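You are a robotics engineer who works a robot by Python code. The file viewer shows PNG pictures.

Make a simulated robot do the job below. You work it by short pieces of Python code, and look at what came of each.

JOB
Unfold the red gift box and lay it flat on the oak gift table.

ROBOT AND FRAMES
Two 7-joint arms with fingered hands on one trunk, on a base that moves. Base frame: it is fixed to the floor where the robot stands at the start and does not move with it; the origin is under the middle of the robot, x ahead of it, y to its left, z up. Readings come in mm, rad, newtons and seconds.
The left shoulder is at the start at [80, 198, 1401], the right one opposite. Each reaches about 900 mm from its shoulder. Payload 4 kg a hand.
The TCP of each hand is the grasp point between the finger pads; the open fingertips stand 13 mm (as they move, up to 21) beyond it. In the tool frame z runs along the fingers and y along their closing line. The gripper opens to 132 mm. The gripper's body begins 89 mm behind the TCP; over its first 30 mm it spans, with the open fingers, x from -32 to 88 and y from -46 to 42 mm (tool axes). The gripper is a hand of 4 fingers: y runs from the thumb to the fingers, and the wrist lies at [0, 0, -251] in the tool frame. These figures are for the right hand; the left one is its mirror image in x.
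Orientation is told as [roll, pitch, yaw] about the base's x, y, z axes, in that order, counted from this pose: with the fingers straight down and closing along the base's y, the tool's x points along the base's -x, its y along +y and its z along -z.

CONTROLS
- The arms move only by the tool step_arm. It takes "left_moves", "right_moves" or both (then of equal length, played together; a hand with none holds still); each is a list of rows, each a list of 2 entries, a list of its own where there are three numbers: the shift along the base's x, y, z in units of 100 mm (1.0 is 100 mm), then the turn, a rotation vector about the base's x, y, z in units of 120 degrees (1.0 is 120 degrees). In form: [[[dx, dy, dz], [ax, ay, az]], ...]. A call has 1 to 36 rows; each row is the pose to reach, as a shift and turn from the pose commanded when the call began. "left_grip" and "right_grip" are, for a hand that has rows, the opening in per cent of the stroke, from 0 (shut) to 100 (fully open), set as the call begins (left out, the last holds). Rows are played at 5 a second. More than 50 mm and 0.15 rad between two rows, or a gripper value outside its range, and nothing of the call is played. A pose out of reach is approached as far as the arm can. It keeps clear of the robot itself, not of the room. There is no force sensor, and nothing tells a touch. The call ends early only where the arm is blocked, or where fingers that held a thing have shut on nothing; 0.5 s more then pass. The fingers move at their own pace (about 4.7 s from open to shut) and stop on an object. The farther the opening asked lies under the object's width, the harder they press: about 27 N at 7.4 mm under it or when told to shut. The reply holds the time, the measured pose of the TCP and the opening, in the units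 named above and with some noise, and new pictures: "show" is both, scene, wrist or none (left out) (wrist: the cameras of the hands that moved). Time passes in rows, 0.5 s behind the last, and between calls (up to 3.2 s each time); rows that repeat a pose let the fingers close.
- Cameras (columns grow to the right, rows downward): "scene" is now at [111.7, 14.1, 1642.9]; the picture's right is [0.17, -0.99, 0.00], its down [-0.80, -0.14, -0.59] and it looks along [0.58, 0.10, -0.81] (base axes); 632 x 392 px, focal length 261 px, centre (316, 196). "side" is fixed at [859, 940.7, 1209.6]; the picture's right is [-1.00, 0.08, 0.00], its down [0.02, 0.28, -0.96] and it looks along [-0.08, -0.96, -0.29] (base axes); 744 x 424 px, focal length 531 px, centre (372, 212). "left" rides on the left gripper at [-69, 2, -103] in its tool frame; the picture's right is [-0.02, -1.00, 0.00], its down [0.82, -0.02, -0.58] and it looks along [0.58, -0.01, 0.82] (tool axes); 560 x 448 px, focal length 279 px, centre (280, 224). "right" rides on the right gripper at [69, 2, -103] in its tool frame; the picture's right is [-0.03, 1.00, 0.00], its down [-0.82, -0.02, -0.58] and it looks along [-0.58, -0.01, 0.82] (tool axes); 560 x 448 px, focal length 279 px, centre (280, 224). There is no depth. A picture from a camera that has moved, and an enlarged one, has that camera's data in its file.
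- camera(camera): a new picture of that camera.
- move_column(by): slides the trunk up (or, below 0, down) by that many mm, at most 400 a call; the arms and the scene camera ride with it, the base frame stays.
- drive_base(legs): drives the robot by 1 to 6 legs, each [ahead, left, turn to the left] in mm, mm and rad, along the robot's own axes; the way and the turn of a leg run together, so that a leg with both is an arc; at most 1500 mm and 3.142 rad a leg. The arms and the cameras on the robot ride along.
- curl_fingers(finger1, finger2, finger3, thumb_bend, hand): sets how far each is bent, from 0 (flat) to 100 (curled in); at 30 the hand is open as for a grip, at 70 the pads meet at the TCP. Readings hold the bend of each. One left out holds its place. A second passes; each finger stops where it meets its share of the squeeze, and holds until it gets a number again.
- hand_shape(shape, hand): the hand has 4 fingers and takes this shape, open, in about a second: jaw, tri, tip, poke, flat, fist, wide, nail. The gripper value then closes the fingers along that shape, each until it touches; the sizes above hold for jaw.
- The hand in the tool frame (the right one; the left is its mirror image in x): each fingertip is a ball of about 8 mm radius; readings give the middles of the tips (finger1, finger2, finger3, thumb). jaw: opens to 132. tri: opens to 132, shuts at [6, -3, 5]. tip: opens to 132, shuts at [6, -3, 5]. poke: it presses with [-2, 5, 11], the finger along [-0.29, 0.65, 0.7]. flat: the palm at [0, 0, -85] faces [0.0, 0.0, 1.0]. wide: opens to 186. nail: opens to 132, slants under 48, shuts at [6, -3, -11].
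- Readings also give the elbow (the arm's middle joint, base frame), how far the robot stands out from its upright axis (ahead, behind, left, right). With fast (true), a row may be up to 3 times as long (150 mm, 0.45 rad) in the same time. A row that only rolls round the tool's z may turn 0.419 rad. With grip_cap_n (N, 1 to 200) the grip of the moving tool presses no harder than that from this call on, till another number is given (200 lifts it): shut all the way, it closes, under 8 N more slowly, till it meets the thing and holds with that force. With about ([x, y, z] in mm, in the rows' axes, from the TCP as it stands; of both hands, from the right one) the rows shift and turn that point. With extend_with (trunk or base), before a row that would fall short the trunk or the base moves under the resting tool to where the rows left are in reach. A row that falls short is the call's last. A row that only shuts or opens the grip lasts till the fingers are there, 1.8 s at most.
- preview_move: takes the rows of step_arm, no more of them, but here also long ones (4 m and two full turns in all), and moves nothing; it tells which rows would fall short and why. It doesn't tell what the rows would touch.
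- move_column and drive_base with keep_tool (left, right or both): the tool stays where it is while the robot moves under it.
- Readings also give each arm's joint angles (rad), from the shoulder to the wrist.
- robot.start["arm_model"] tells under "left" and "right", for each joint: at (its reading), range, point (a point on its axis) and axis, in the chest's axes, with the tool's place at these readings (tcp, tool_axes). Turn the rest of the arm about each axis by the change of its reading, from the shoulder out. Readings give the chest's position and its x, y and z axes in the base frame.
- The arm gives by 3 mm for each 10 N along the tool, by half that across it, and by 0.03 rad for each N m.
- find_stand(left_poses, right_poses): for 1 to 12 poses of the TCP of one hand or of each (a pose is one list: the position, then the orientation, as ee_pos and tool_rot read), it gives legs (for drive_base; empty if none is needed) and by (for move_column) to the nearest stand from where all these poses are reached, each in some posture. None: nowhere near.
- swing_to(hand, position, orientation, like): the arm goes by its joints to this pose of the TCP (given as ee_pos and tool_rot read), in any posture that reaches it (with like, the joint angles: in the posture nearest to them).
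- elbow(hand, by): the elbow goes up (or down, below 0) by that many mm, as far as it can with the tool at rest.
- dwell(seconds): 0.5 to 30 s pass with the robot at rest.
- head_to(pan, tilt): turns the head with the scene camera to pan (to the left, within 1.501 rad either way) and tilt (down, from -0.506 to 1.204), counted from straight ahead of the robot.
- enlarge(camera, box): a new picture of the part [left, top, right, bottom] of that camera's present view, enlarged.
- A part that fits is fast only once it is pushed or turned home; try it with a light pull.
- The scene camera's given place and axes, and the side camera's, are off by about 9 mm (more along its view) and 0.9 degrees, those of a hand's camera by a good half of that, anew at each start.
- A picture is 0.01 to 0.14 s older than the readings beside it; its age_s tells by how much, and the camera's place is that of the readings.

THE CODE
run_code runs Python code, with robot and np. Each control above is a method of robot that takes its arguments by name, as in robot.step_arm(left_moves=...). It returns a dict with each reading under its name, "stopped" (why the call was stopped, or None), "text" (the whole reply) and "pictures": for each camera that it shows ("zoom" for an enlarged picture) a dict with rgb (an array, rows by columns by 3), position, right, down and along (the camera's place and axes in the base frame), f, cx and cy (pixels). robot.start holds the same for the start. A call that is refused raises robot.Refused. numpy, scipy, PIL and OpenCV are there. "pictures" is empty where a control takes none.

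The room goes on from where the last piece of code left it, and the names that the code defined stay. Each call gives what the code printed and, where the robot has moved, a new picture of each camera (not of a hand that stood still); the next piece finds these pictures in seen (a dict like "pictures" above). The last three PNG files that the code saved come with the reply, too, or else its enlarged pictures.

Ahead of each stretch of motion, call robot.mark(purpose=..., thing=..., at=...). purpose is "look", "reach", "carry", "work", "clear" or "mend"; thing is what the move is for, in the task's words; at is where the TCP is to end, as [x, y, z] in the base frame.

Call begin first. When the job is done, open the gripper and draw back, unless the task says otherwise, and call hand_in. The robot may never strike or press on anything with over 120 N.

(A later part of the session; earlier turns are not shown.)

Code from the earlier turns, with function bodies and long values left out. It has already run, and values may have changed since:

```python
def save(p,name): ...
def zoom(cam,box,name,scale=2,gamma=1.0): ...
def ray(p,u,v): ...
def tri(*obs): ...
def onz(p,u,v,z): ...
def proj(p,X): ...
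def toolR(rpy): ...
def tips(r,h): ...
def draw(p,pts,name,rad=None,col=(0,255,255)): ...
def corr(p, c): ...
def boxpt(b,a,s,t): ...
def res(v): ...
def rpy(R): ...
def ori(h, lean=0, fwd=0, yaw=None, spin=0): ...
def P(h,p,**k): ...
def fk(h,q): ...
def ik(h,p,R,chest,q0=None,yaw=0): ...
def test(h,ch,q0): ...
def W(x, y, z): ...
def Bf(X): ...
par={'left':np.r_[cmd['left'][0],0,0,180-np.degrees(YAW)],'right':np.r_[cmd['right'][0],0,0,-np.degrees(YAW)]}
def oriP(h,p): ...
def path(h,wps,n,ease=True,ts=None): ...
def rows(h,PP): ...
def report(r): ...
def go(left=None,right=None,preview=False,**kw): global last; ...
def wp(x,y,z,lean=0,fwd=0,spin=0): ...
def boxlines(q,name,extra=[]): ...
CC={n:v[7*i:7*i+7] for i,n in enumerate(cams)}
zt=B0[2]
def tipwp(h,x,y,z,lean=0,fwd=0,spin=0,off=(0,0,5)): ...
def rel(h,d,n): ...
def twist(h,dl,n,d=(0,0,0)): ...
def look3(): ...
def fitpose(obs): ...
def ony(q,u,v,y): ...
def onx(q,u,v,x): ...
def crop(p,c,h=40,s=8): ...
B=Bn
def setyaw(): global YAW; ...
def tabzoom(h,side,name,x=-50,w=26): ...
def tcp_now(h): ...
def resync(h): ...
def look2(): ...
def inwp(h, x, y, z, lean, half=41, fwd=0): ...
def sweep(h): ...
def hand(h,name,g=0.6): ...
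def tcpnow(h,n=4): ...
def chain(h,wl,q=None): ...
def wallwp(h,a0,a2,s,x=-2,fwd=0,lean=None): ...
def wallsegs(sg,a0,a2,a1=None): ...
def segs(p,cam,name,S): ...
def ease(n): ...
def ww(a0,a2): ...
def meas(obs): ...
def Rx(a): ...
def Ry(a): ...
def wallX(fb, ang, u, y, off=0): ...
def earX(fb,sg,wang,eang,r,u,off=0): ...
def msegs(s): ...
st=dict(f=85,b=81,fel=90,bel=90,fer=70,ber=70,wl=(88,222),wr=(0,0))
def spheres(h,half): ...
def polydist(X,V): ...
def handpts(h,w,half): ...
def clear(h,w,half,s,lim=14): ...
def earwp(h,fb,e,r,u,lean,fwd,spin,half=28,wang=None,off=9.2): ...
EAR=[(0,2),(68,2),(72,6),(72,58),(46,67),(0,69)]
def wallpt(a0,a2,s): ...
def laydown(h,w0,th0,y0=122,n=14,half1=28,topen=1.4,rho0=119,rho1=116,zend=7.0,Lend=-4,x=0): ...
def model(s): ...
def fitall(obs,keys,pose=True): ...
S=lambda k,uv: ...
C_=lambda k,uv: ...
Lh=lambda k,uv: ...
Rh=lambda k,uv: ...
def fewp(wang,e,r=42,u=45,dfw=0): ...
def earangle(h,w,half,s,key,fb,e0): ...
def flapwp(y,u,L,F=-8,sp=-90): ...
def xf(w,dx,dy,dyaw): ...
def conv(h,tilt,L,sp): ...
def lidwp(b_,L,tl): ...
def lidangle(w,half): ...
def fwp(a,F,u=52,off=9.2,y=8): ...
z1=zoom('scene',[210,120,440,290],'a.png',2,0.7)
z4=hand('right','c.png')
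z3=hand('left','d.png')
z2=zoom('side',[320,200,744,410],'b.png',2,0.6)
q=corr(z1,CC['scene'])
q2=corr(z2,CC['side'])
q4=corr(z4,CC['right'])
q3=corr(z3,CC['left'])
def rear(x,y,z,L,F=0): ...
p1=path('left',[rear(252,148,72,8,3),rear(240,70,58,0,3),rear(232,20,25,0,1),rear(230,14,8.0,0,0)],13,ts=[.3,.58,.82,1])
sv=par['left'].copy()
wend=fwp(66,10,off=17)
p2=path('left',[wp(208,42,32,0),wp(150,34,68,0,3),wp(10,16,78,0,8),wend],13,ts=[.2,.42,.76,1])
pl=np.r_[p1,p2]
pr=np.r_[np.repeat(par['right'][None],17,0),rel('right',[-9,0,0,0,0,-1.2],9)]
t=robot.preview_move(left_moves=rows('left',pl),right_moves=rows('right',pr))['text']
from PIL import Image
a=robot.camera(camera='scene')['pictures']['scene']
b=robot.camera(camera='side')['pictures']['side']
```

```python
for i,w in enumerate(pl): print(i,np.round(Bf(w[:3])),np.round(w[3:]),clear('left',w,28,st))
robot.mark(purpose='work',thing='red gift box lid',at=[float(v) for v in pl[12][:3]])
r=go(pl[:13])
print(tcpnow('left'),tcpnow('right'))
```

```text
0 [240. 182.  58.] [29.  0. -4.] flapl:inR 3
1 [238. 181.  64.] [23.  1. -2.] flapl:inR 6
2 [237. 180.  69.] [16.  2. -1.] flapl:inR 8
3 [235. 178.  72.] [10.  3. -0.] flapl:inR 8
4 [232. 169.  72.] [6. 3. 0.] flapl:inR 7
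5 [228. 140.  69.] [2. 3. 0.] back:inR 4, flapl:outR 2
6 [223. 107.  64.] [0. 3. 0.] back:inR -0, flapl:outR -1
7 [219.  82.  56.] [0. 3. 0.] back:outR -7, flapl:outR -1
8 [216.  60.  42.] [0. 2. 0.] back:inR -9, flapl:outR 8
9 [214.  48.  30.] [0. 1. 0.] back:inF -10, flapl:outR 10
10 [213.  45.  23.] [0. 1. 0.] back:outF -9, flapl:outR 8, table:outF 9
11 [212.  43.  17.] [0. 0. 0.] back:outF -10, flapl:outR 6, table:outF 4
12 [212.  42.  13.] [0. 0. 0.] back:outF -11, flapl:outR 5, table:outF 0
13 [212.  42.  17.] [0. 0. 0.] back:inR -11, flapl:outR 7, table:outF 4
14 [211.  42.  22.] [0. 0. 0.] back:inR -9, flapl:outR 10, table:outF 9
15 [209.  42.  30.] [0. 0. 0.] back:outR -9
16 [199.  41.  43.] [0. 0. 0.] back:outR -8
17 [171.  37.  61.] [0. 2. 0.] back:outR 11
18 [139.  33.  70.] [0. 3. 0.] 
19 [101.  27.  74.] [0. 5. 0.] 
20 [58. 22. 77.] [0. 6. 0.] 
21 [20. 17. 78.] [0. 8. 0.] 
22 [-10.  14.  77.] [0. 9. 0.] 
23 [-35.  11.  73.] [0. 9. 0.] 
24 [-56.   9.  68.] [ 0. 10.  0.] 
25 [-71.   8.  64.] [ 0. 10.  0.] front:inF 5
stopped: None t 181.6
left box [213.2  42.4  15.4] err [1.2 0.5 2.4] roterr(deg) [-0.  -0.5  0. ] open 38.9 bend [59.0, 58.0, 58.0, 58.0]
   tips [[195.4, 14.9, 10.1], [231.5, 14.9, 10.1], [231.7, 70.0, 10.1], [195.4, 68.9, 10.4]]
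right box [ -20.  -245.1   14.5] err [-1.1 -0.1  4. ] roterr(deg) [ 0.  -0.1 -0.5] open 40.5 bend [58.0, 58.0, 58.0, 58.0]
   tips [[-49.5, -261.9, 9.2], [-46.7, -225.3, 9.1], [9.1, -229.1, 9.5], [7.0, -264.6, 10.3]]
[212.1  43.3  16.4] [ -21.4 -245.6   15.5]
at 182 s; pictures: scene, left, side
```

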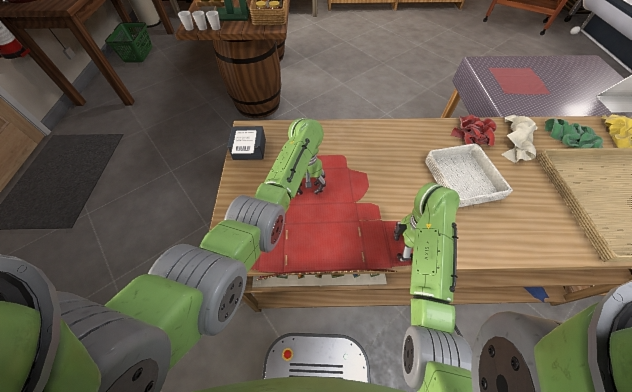

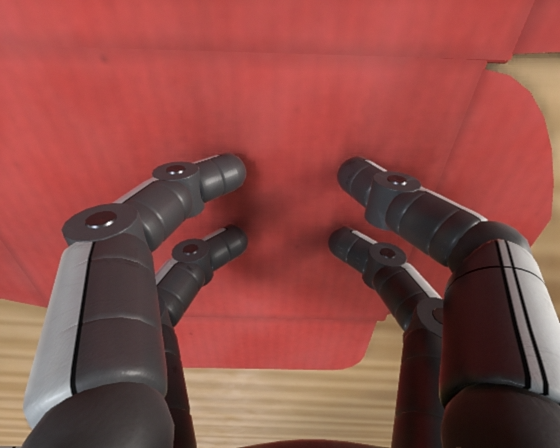

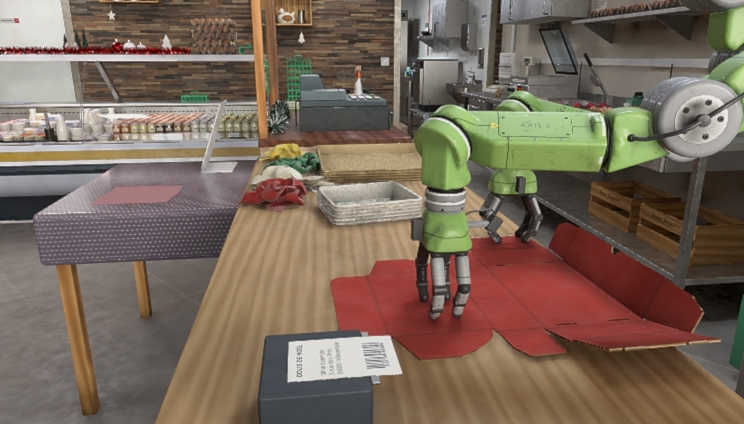

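```python
robot.mark(purpose='reach',thing='red gift box front wall',at=[float(v) for v in pl[-1][:3]])
r=go(pl[13:],pr[13:])
print(tcpnow('left'),tcpnow('right'))
z1=zoom('side',[300,200,744,400],'a.png',2)
z2=zoom('scene',[200,130,460,300],'b.png',2)
z3=hand('left','c.png')
```

```text
stopped: None t 185.4
left box [-69.    5.4  64. ] err [ 1.9 -2.5  0.4] roterr(deg) [-0.1 -0.2 -0.1] open 40.0 bend [58.0, 58.0, 58.0, 58.0]
   tips [[-86.3, -22.6, 55.3], [-50.2, -22.1, 61.9], [-49.9, 33.0, 61.9], [-86.1, 33.9, 55.6]]
right box [ -28.8 -245.1   15.6] err [-0.8 -0.1  5.1] roterr(deg) [0.1 0.1 0.2] open 40.2 bend [58.0, 58.0, 59.0, 58.0]
   tips [[-58.4, -261.6, 10.4], [-55.2, -225.1, 10.3], [-0.3, -228.4, 10.5], [-1.9, -264.8, 11.3]]
[-69.7   6.3  66.1] [ -29.3 -245.7   17.3]
at 185 s; pictures: scene, right, left, side, a.png, b.png, c.png
```

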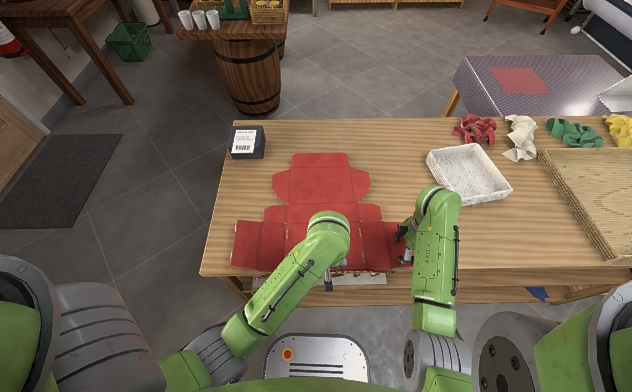

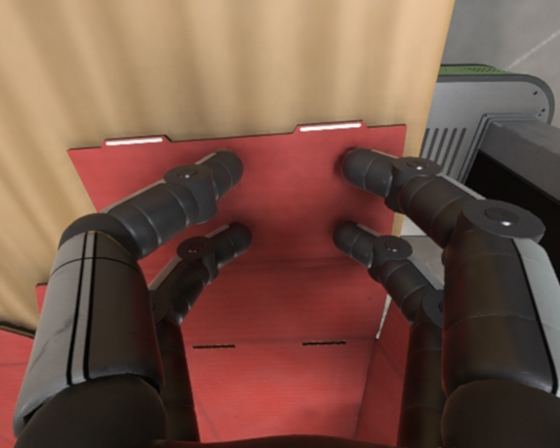

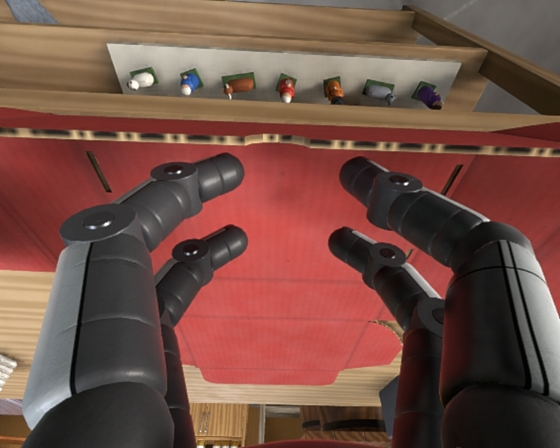

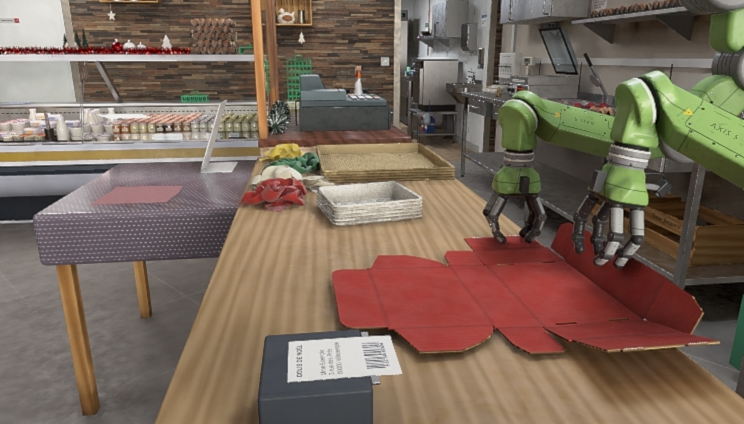

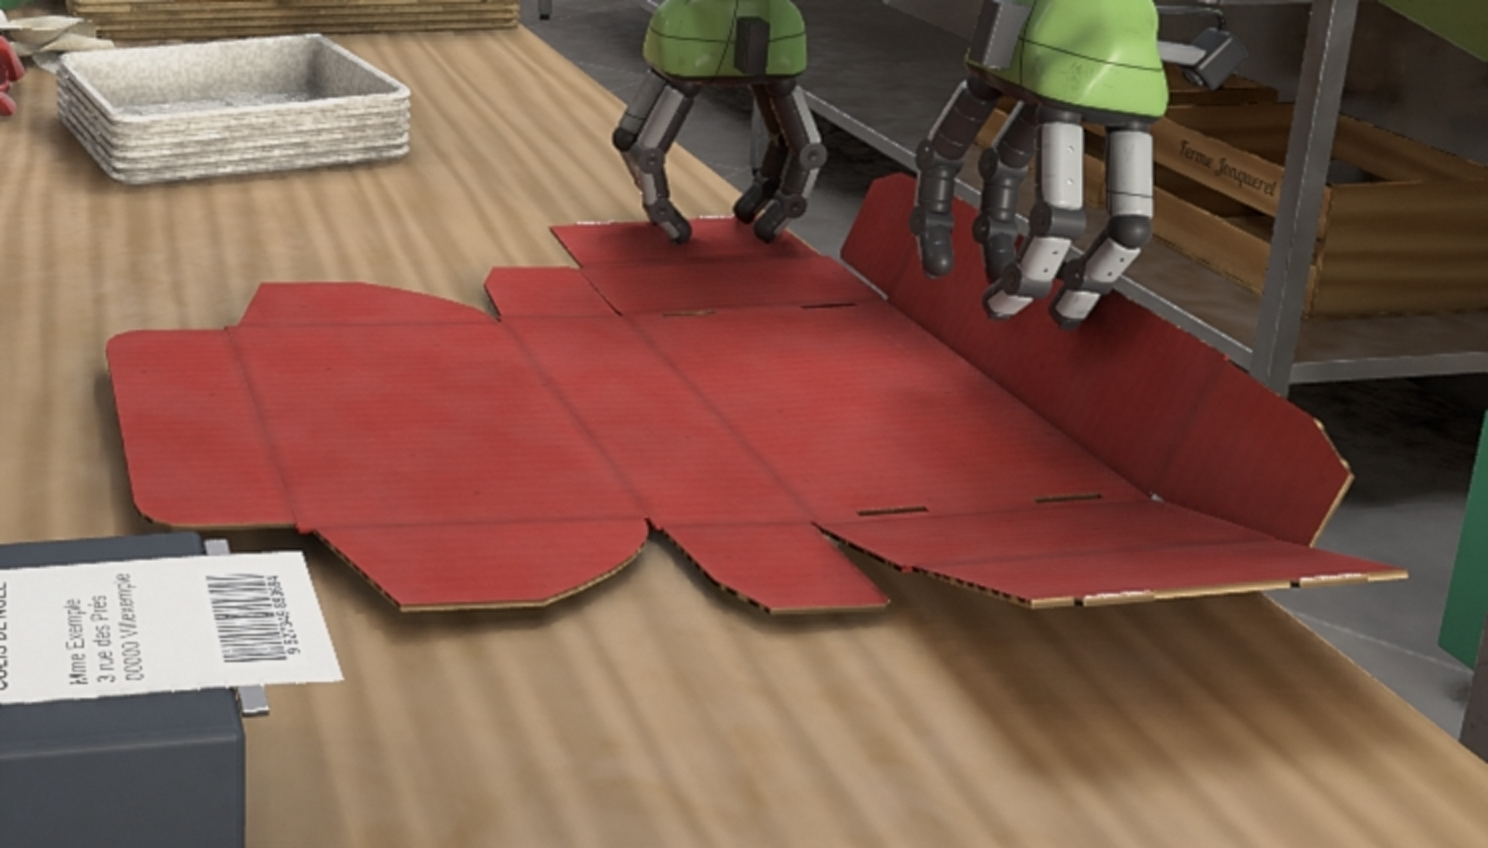

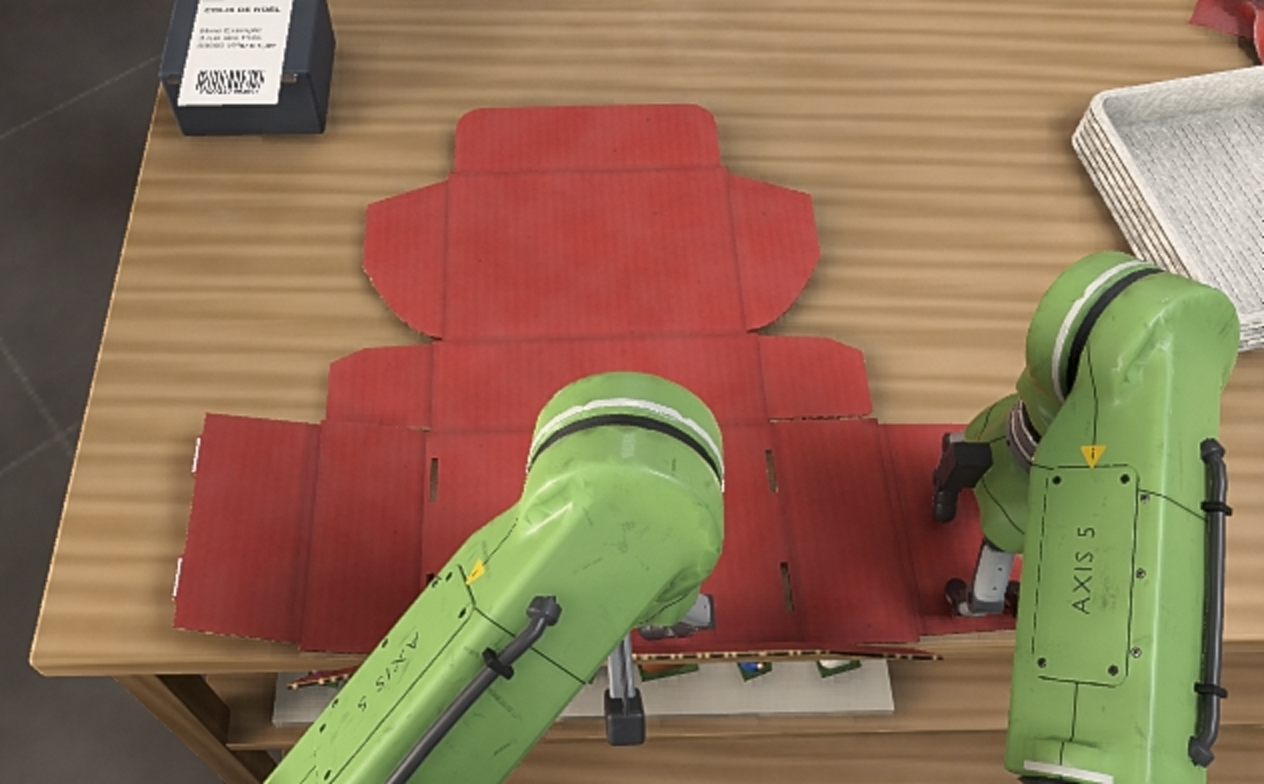

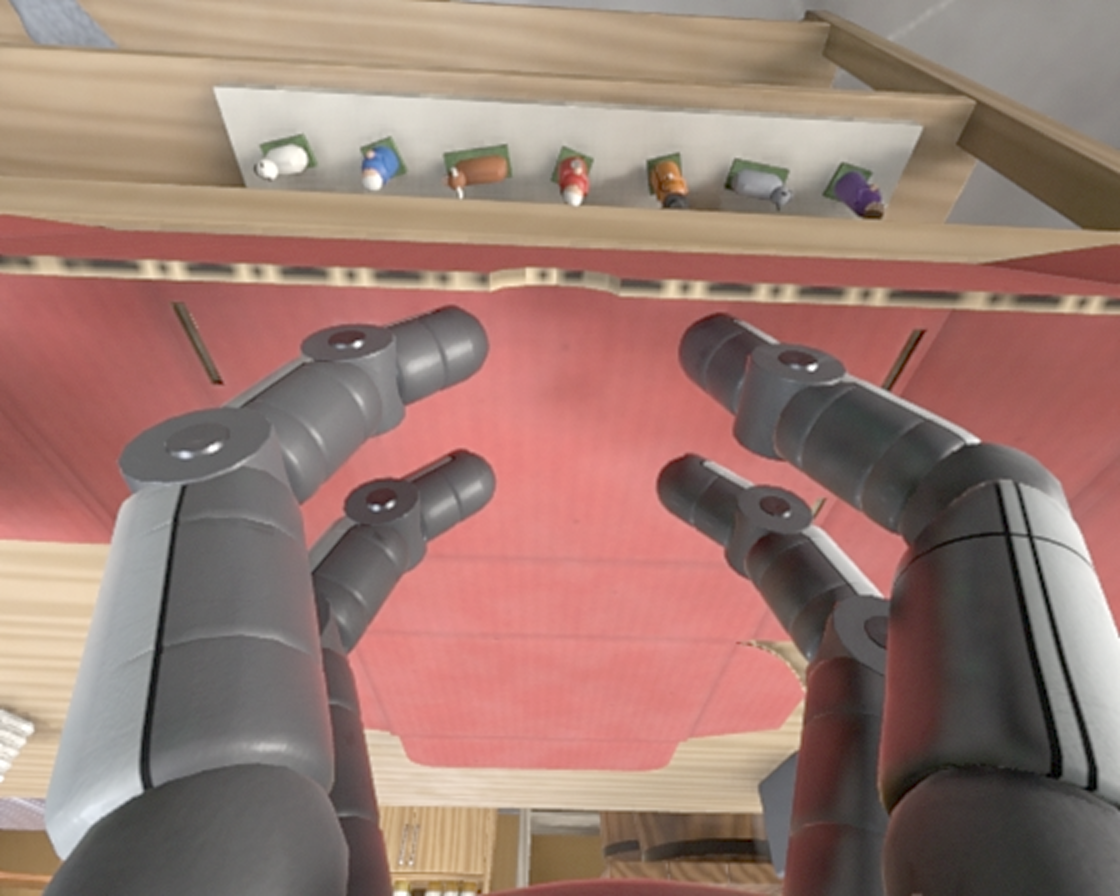

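```python
sl=lambda x,y:(x,y,1.5)
obs=[('side',z1,sl(58,117),(858,513)),('side',z1,sl(26,117),(927,510)),('side',z1,sl(-26,117),(1036,499)),('side',z1,sl(-58,117),(1100,496)),
('side',z1,sl(58,-117),(665,314)),('side',z1,sl(26,-117),(715,312)),('side',z1,sl(-26,-117),(803,307)),('side',z1,sl(-58,-117),(855,305)),
('scene',z2,sl(58,117),(434,459)),('scene',z2,sl(26,117),(433,501)),('scene',z2,sl(58,-117),(770,450)),('scene',z2,sl(26,-117),(774,491)),('scene',z2,sl(-26,-117),(785,563)),('scene',z2,sl(-58,-117),(790,611)),
('side',z1,('il',2),(1033,605)),('side',z1,('il',3),(1407,574)),('scene',z2,('il',2),(206,413)),('scene',z2,('il',3),(173,627)),('side',z1,('ol',2),(897,567)),('scene',z2,('ol',2),(321,421))]
print(CC.keys())
M=model(st); print(M['il'],M['ol'])
fitall(obs,['wl'])
qs=corr(z1,CC['side']); qc=corr(z2,CC['scene'])
for nm,a,b in [('lid tuck-lid corner L',(298,527),(449,175)),('tuck-lid R',(226,329),(727,167)),('flap L tip',(402,606),(367,207)),('flap R tip',(262,283),(811,194)),('bel tip',(887,603),(326,417)),('ber tip',(582,267),(873,414))]:
    X,e=tri((qs,*a),(qc,*b)); print(nm,np.round(Bf(X),1),np.round(e,1))
for uv in [(60,674),(270,670),(960,657),(1250,652)]:
    print('edge',np.round(Bf(onz(qc,*uv,zt)),1))
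for uv in [(1275,598),(1487,775),(527,28),(730,190)]:
    print('edge side',np.round(Bf(onz(qs,*uv,zt)),1))
z4=hand('right','c.png'); qr=corr(z4,CC['right'])
for uv in [(905,0),(845,240)]:
    print('edge right',np.round(Bf(onz(qr,*uv,zt)),1))
st['b']=3
segs(z1,'side','a.png',msegs(st)); segs(z3,'left','b.png',msegs(st)); segs(z4,'right','c.png',msegs(st))
```

```text
dict_keys(['scene', 'side', 'right', 'left'])
[[-75.5 196.5  23.8]
 [ 75.5 196.5  23.8]
 [ 73.7 262.8  49.3]
 [-73.7 262.8  49.3]] [[-80.  122.    1.5]
 [ 80.  122.    1.5]
 [ 80.  190.6  21.8]
 [-80.  190.6  21.8]]
pose [475.7 131.4] 3.4 {'wl': [14.8, 19.6]} 
res [ 0.3  0.9  0.1 -0.   0.4  1.3  1.5  0.4 -1.4  1.4  1.   0.8  0.6  0.8  1.2  0.3  0.4 -0.6  0.  -0.4 -1.1 -0.9  0.1 -0.2 -0.8 -0.1  0.1 -0.7 -2.6 -0.2 -1.6 -0.1  3.1
  0.9  2.8  1.5  0.9 -0.2  3.7 -0.1]
lid tuck-lid corner L [305.8 112.   11.7] [0.8 0.8]
tuck-lid R [ 306.4 -112.3   10.7] [0.2 0.2]
flap L tip [276.3 176.4  10.1] [0.6 0.6]
flap R tip [ 276.5 -176.3   11.1] [0.1 0.1]
bel tip [ 87.9 195.2   7.8] [1.8 1.8]
ber tip [  80.3 -193.2    4.9] [0.9 0.9]
edge [-84.7 349.    0. ]
edge [-86.2 216.5   0. ]
edge [ -91.3 -220.8    0. ]
edge [ -93.7 -405.4   -0. ]
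edge side [-76.6 203.7   0. ]
edge side [-68.8 318.5   0. ]
edge side [ -85.5 -845.1    0. ]
edge side [ -74.6 -336.2    0. ]
edge right [ -82.6 -316.2    0. ]
edge right [ -81.  -276.6    0. ]
at 185 s; pictures: a.png, b.png, c.png
```

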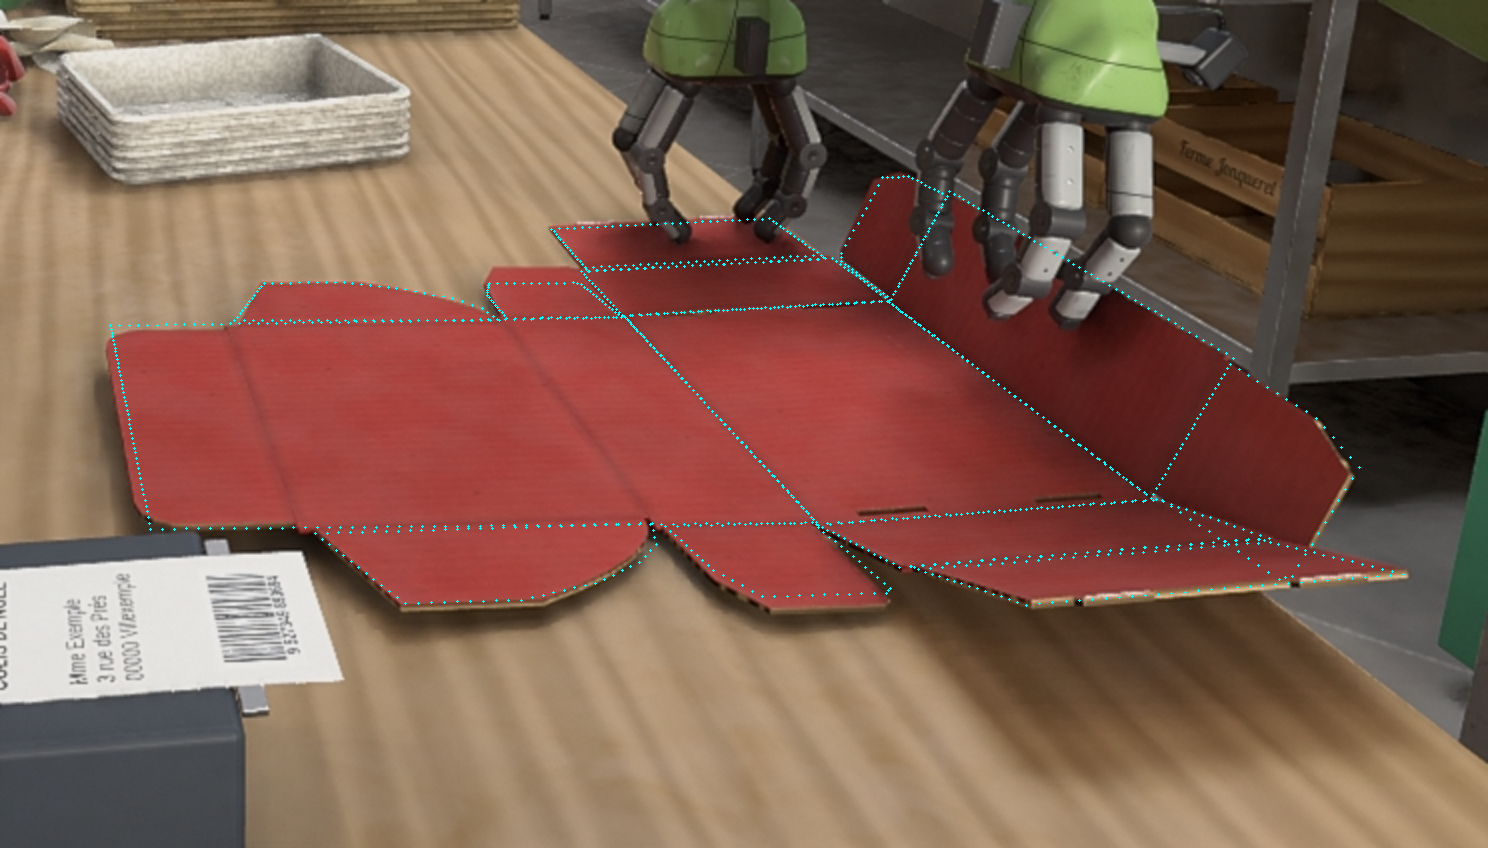

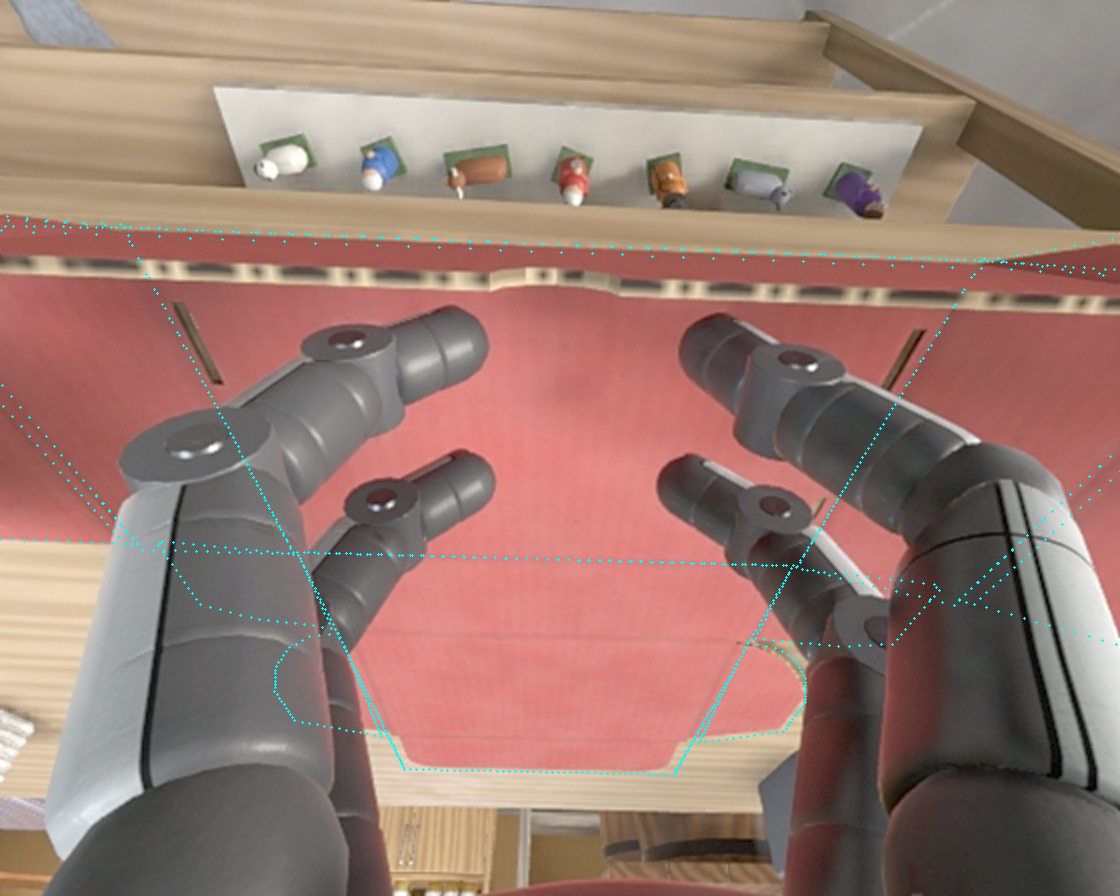

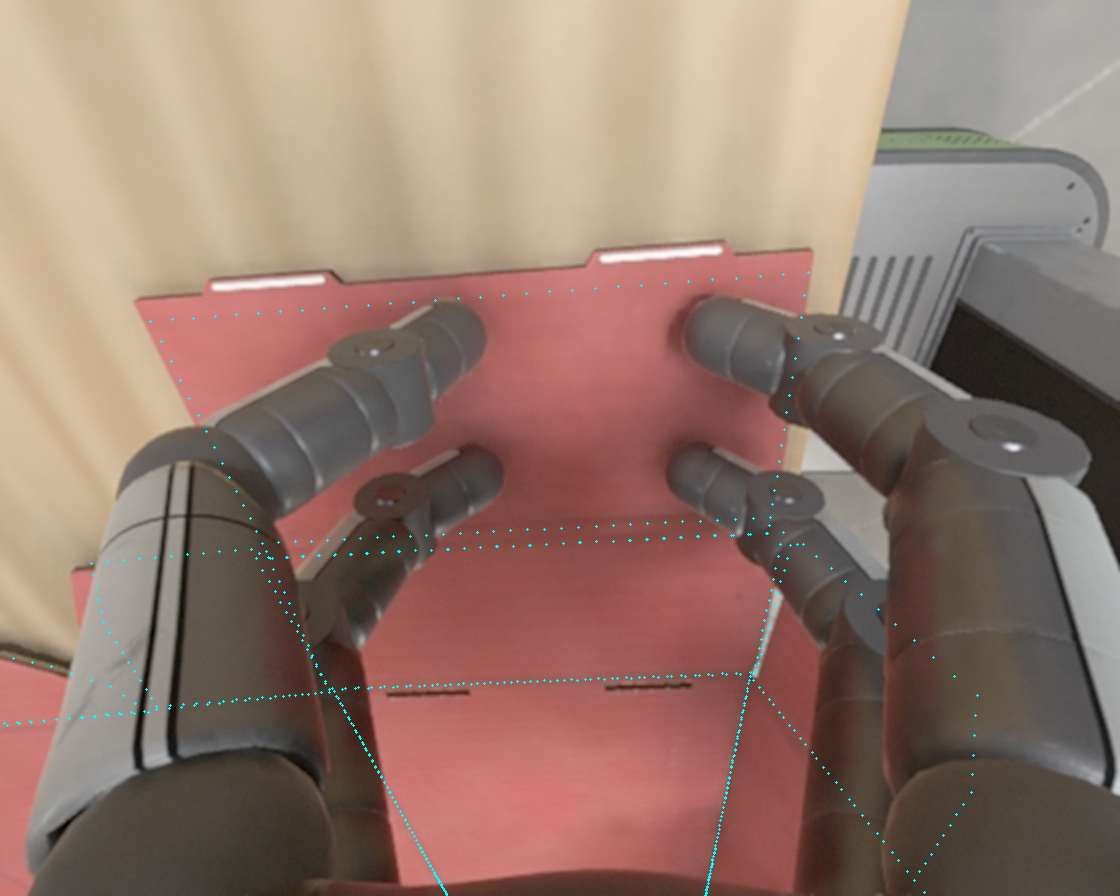

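```python
print(EAR); M=model(st); print(np.round(M['fel'],1)); print(np.round(M['fer'],1))
za=zoom('side',[620,300,744,424],'a.png',2)
zb=zoom('right',[330,0,560,448],'b.png',2,0.6)
zc=zoom('scene',[195,240,315,300],'c.png',2,0.8)
for z in (za,zb,zc): print(z['rgb'].shape)
```

```text
[(0, 2), (68, 2), (72, 6), (72, 58), (46, 67), (0, 69)]
[[ -79.8  120.     3. ]
 [ -91.7  186.8   -2.3]
 [ -94.   190.7    1. ]
 [-115.1  190.7   48.5]
 [-114.3  165.2   58.8]
 [-107.1  120.    64.2]]
[[ -79.8 -120.     3. ]
 [ -83.1 -187.9    1.5]
 [ -84.9 -191.9    5.1]
 [-106.  -191.9   52.6]
 [-108.5 -165.9   61.4]
 [-107.1 -120.    64.2]]
(848, 1488, 3)
(896, 1120, 3)
(784, 1264, 3)
at 185 s; pictures: a.png, b.png, c.png
```

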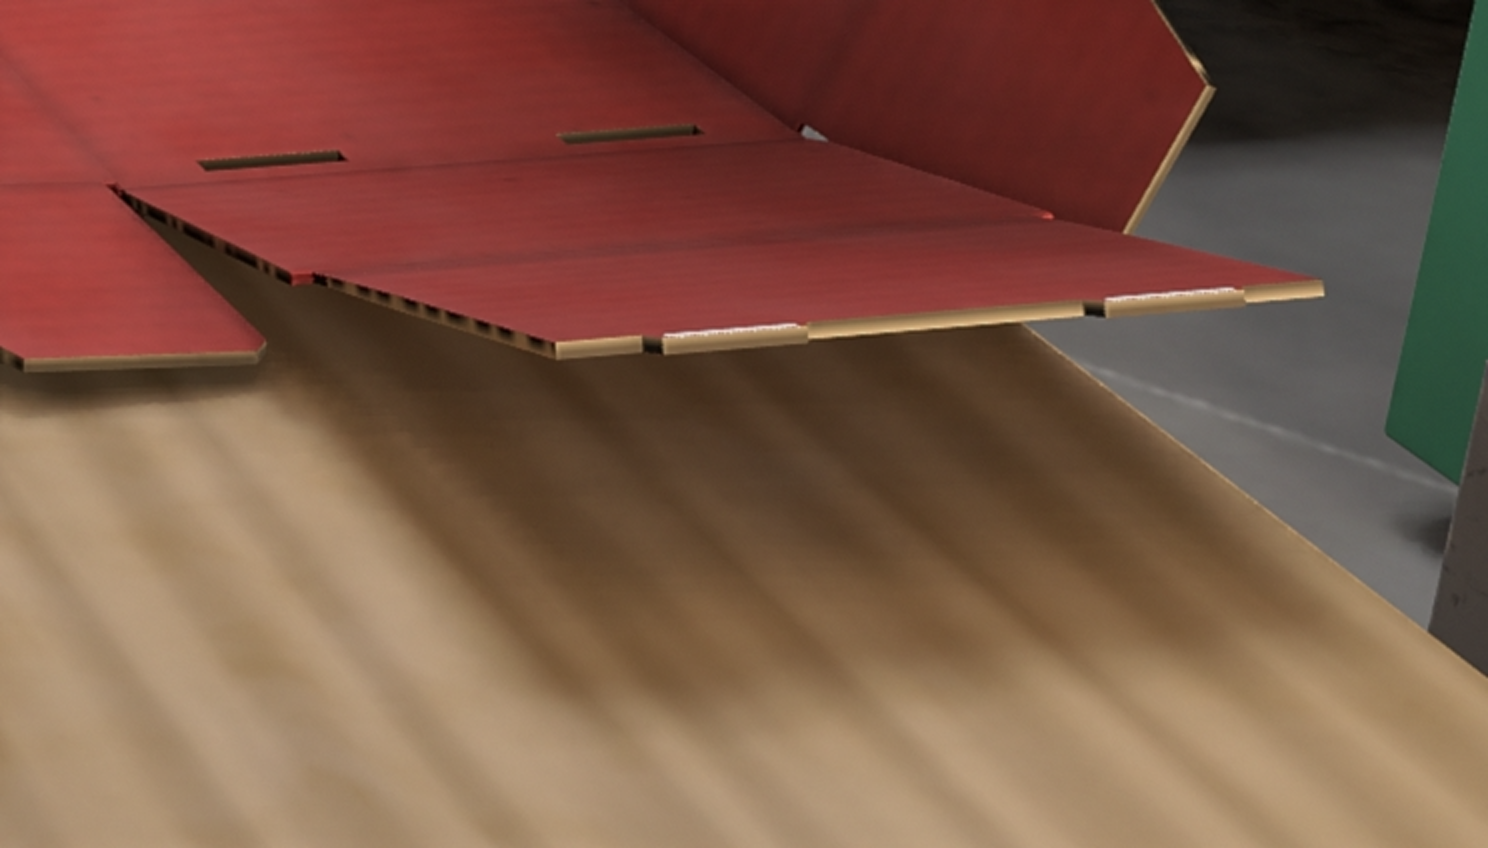

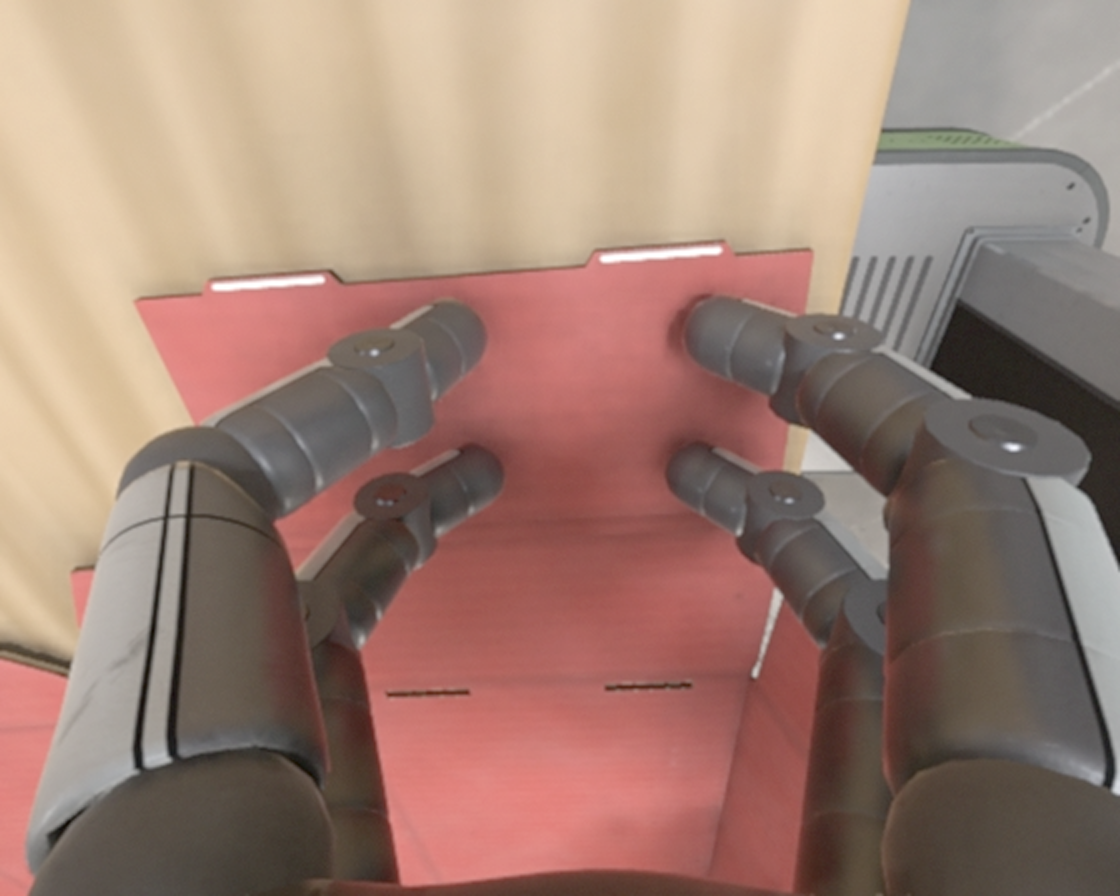

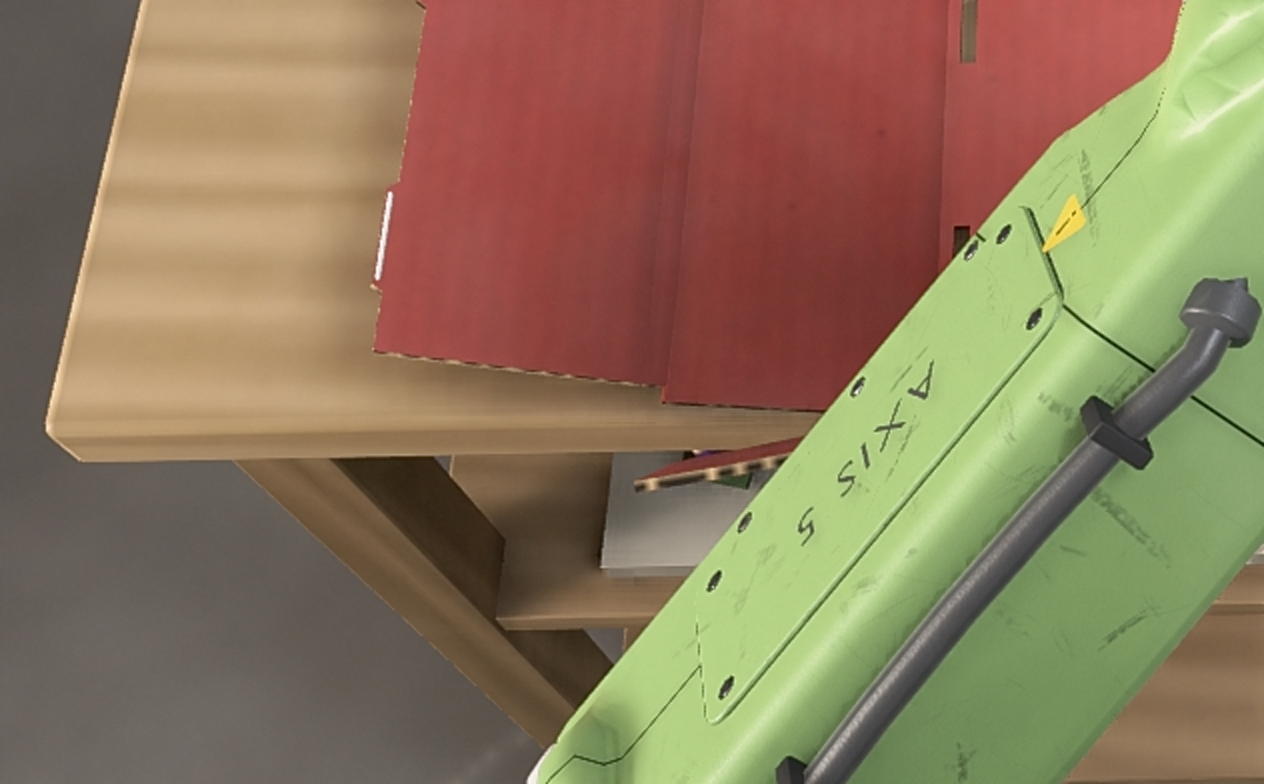

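```python
qa=corr(za,CC['side']); qb=corr(zb,CC['right']); qcz=corr(zc,CC['scene'])
for uv in [(1025,325),(1250,500),(1487,678)]: print('side',np.round(Bf(onz(qa,*uv,zt-1)),1))
for uv in [(910,0),(855,245),(803,465)]: print('right',np.round(Bf(onz(qb,*uv,zt-1)),1))
print('panel corner',np.round(Bf(onz(qb,812,250,zt+2)),1),np.round(Bf(onz(qb,135,300,zt+2)),1))
for uv in [(50,432),(400,428),(650,424)]: print('scene',np.round(Bf(onz(qcz,*uv,zt-1)),1))
X,e=tri((qa,1213,88),(qcz,636,487)); print('ear top corner',np.round(Bf(X),1),e)
print('ear low corner', np.round(Bf(onz(qcz,690,459,zt+1)),1))
segs(za,'side','a.png',msegs(st)); segs(zc,'scene','b.png',msegs(st))
```

```text
side [-75.7 197.   -1. ]
side [-74.5 258.7  -1. ]
side [-74.9 312.2  -1. ]
right [ -83.9 -316.1   -1. ]
right [ -83.8 -275.1   -1. ]
right [ -82.9 -216.2   -1. ]
panel corner [ -73.6 -275.7    2. ] [  74.3 -276.     2. ]
scene [-76.9 369.1  -1. ]
scene [-78.8 271.7  -1. ]
scene [-79.8 202.2  -1. ]
ear top corner [-110.8  193.5   46.7] [0.0, 0.0]
ear low corner [-90.4 189.7   1. ]
at 185 s; pictures: a.png, b.png
```

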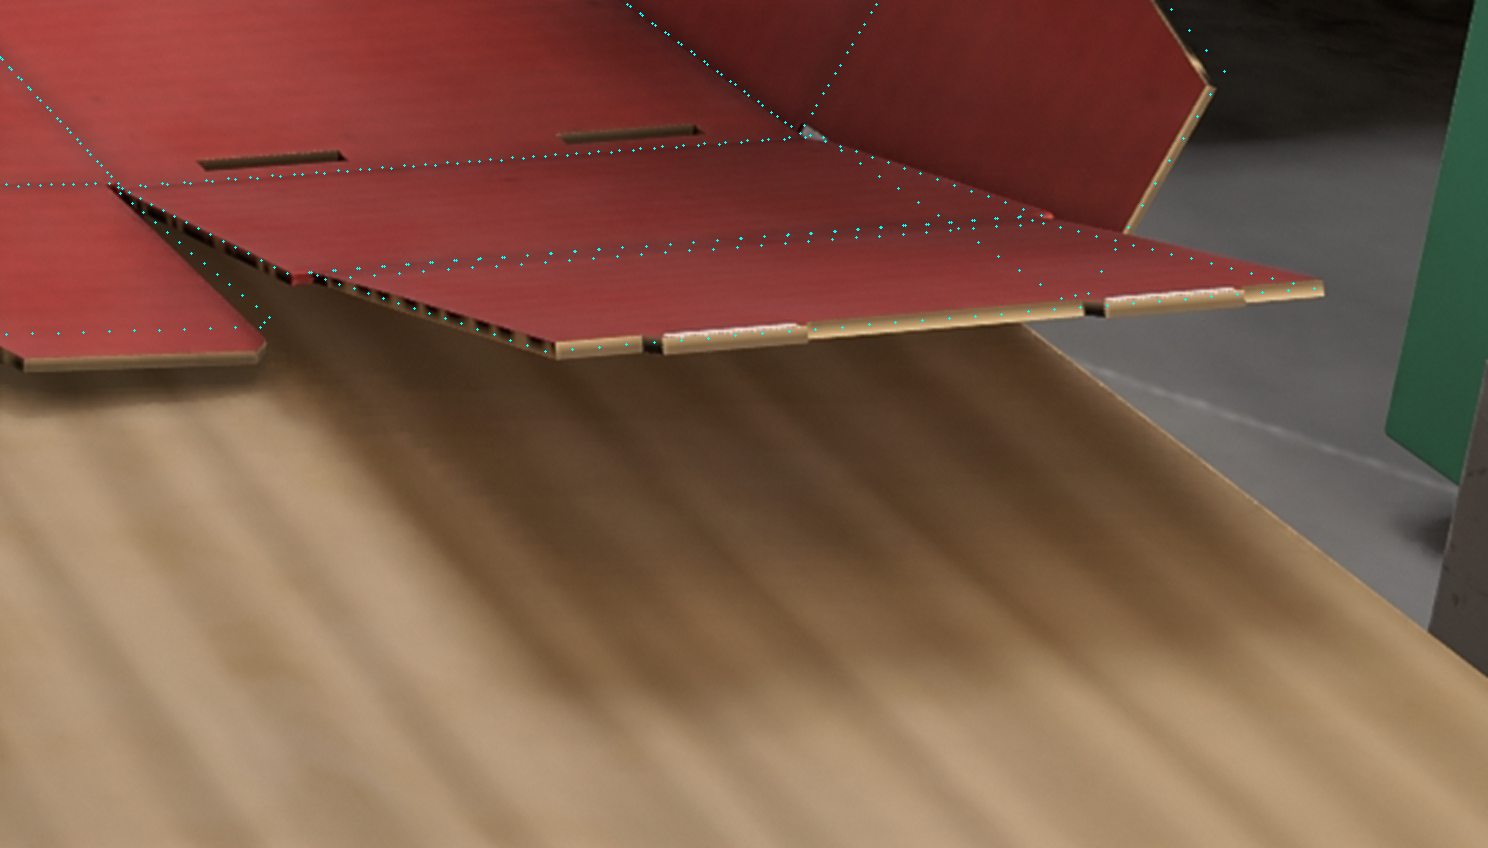

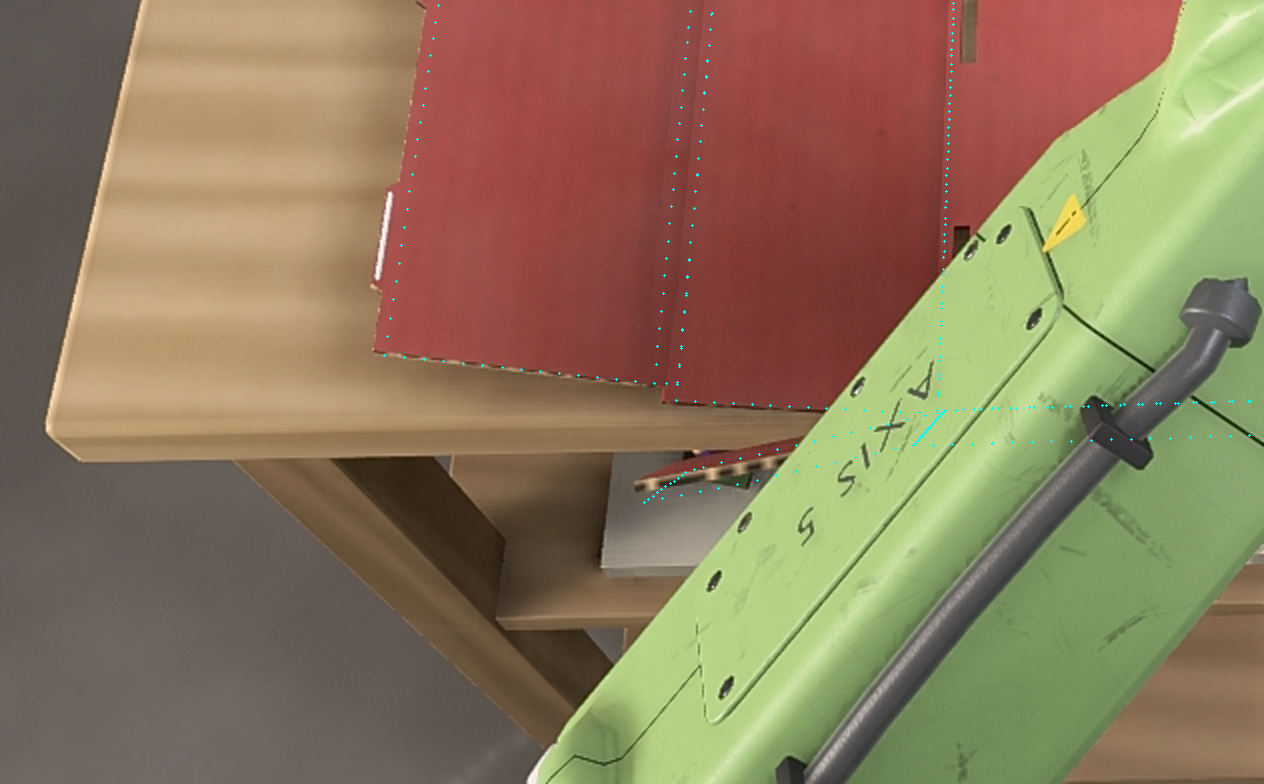

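```python
st['fel']=-10; st['ber']=0; st['bel']=3
wps=[fwp(66,11),fwp(42,16),fwp(10,24),fwp(-24,33)]
pl=path('left',wps,14)
for w in pl:
    t=Bf(w[:3]+oriP('left',w)@np.array([-18,0,5.])); v=np.array([-(t[0]+79),t[2]-1.5]); a=np.degrees(np.arctan2(v[1],v[0])-np.arcsin(9.2/np.linalg.norm(v)))
    s=dict(st); s['f']=min(66,a); print(np.round(Bf(w[:3])),np.round(w[3:]),round(a),round(np.linalg.norm(v)),clear('left',w,28,s))
pr=np.vstack([rel('right',[6,0,0,0,0,0.7],4)]); pr=np.vstack([pr,np.repeat(pr[-1:],10,0)])
go(pl,pr,preview=True)
```

```text
[-73.   8.  61.] [ 0. 11.  0.] 68 53 front:outF 2
[-79.   8.  59.] [ 0. 12.  0.] 61 52 front:inF 0
[-86.   8.  57.] [ 0. 13.  0.] 53 52 front:inF 0
[-93.   8.  54.] [ 0. 15.  0.] 45 52 front:outF 0
[-99.   8.  50.] [ 0. 17.  0.] 37 53 front:inF 0
[-105.    8.   45.] [ 0. 19.  0.] 28 53 front:inF 0
[-110.    8.   39.] [ 0. 21.  0.] 20 53 front:outF 0
[-114.    8.   33.] [ 0. 23.  0.] 12 53 front:inF 0, table:outF 13
[-115.    8.   27.] [ 0. 25.  0.] 5 52 front:outF 0, table:outF 7
[-116.    8.   21.] [ 0. 27.  0.] -3 51 front:outF 0, table:outF 0
[-117.    8.   16.] [ 0. 29.  0.] -9 51 front:outF 0, table:outF -6
[-118.    8.   10.] [ 0. 31.  0.] -15 52 front:outF 0, table:outF -11
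[-118.    8.    6.] [ 0. 32.  0.] -20 52 front:outF 0, table:outF -16
[-118.    8.    2.] [ 0. 33.  0.] -24 53 floor:outR 13, front:outF 0, table:outF -20
every row is in reach
left fingertips at the last pose, as now bent (base frame): [[348.0, 104.0, 810.0], [378.0, 105.0, 830.0], [375.0, 161.0, 830.0], [345.0, 160.0, 810.0]]
right fingertips at the last pose, as now bent (base frame): [[446.0, -133.0, 827.0], [445.0, -97.0, 827.0], [500.0, -96.0, 827.0], [502.0, -132.0, 827.0]]
at 185 s; pictures: scene, side
```

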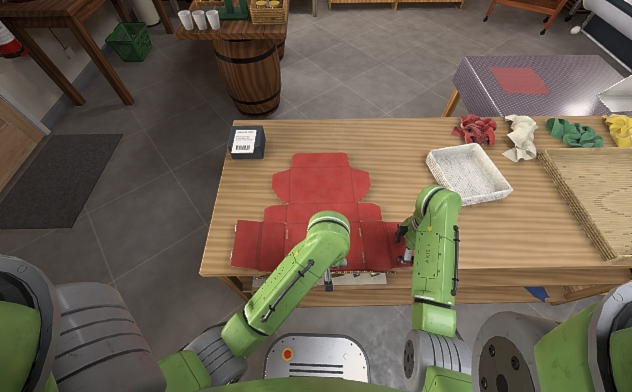

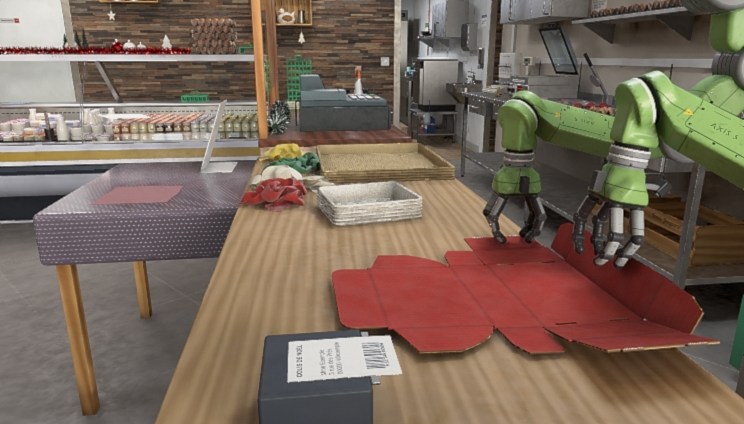

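```python
robot.mark(purpose='work',thing='red gift box front wall',at=[float(v) for v in pl[-1][:3]])
r=go(pl,pr)
print(tcpnow('left'),tcpnow('right'))
z1=zoom('side',[440,210,744,390],'a.png',2)
z2=zoom('scene',[200,140,460,310],'b.png',2)
z3=hand('left','c.png')
```

```text
stopped: None t 188.7
left box [-117.7    9.     1.2] err [ 0.1  1.  -1.2] roterr(deg) [-0.  -0.4 -0.1] open 39.7 bend [58.0, 58.0, 58.0, 58.0]
   tips [[-129.9, -17.8, -13.6], [-99.5, -18.5, 6.7], [-99.3, 36.6, 6.8], [-130.6, 37.2, -13.8]]
right box [ -19.2 -244.3   15.2] err [-3.9  0.5  4.7] roterr(deg) [-0.2  0.2 -0. ] open 38.6 bend [57.0, 62.0, 59.0, 58.0]
   tips [[-49.7, -260.9, 10.8], [-41.0, -225.7, 10.7], [7.8, -227.4, 9.7], [8.1, -263.4, 11.0]]
[-119.6    9.4    3. ] [ -18.2 -244.6   16.6]
at 189 s; pictures: scene, right, left, side, a.png, b.png, c.png
```

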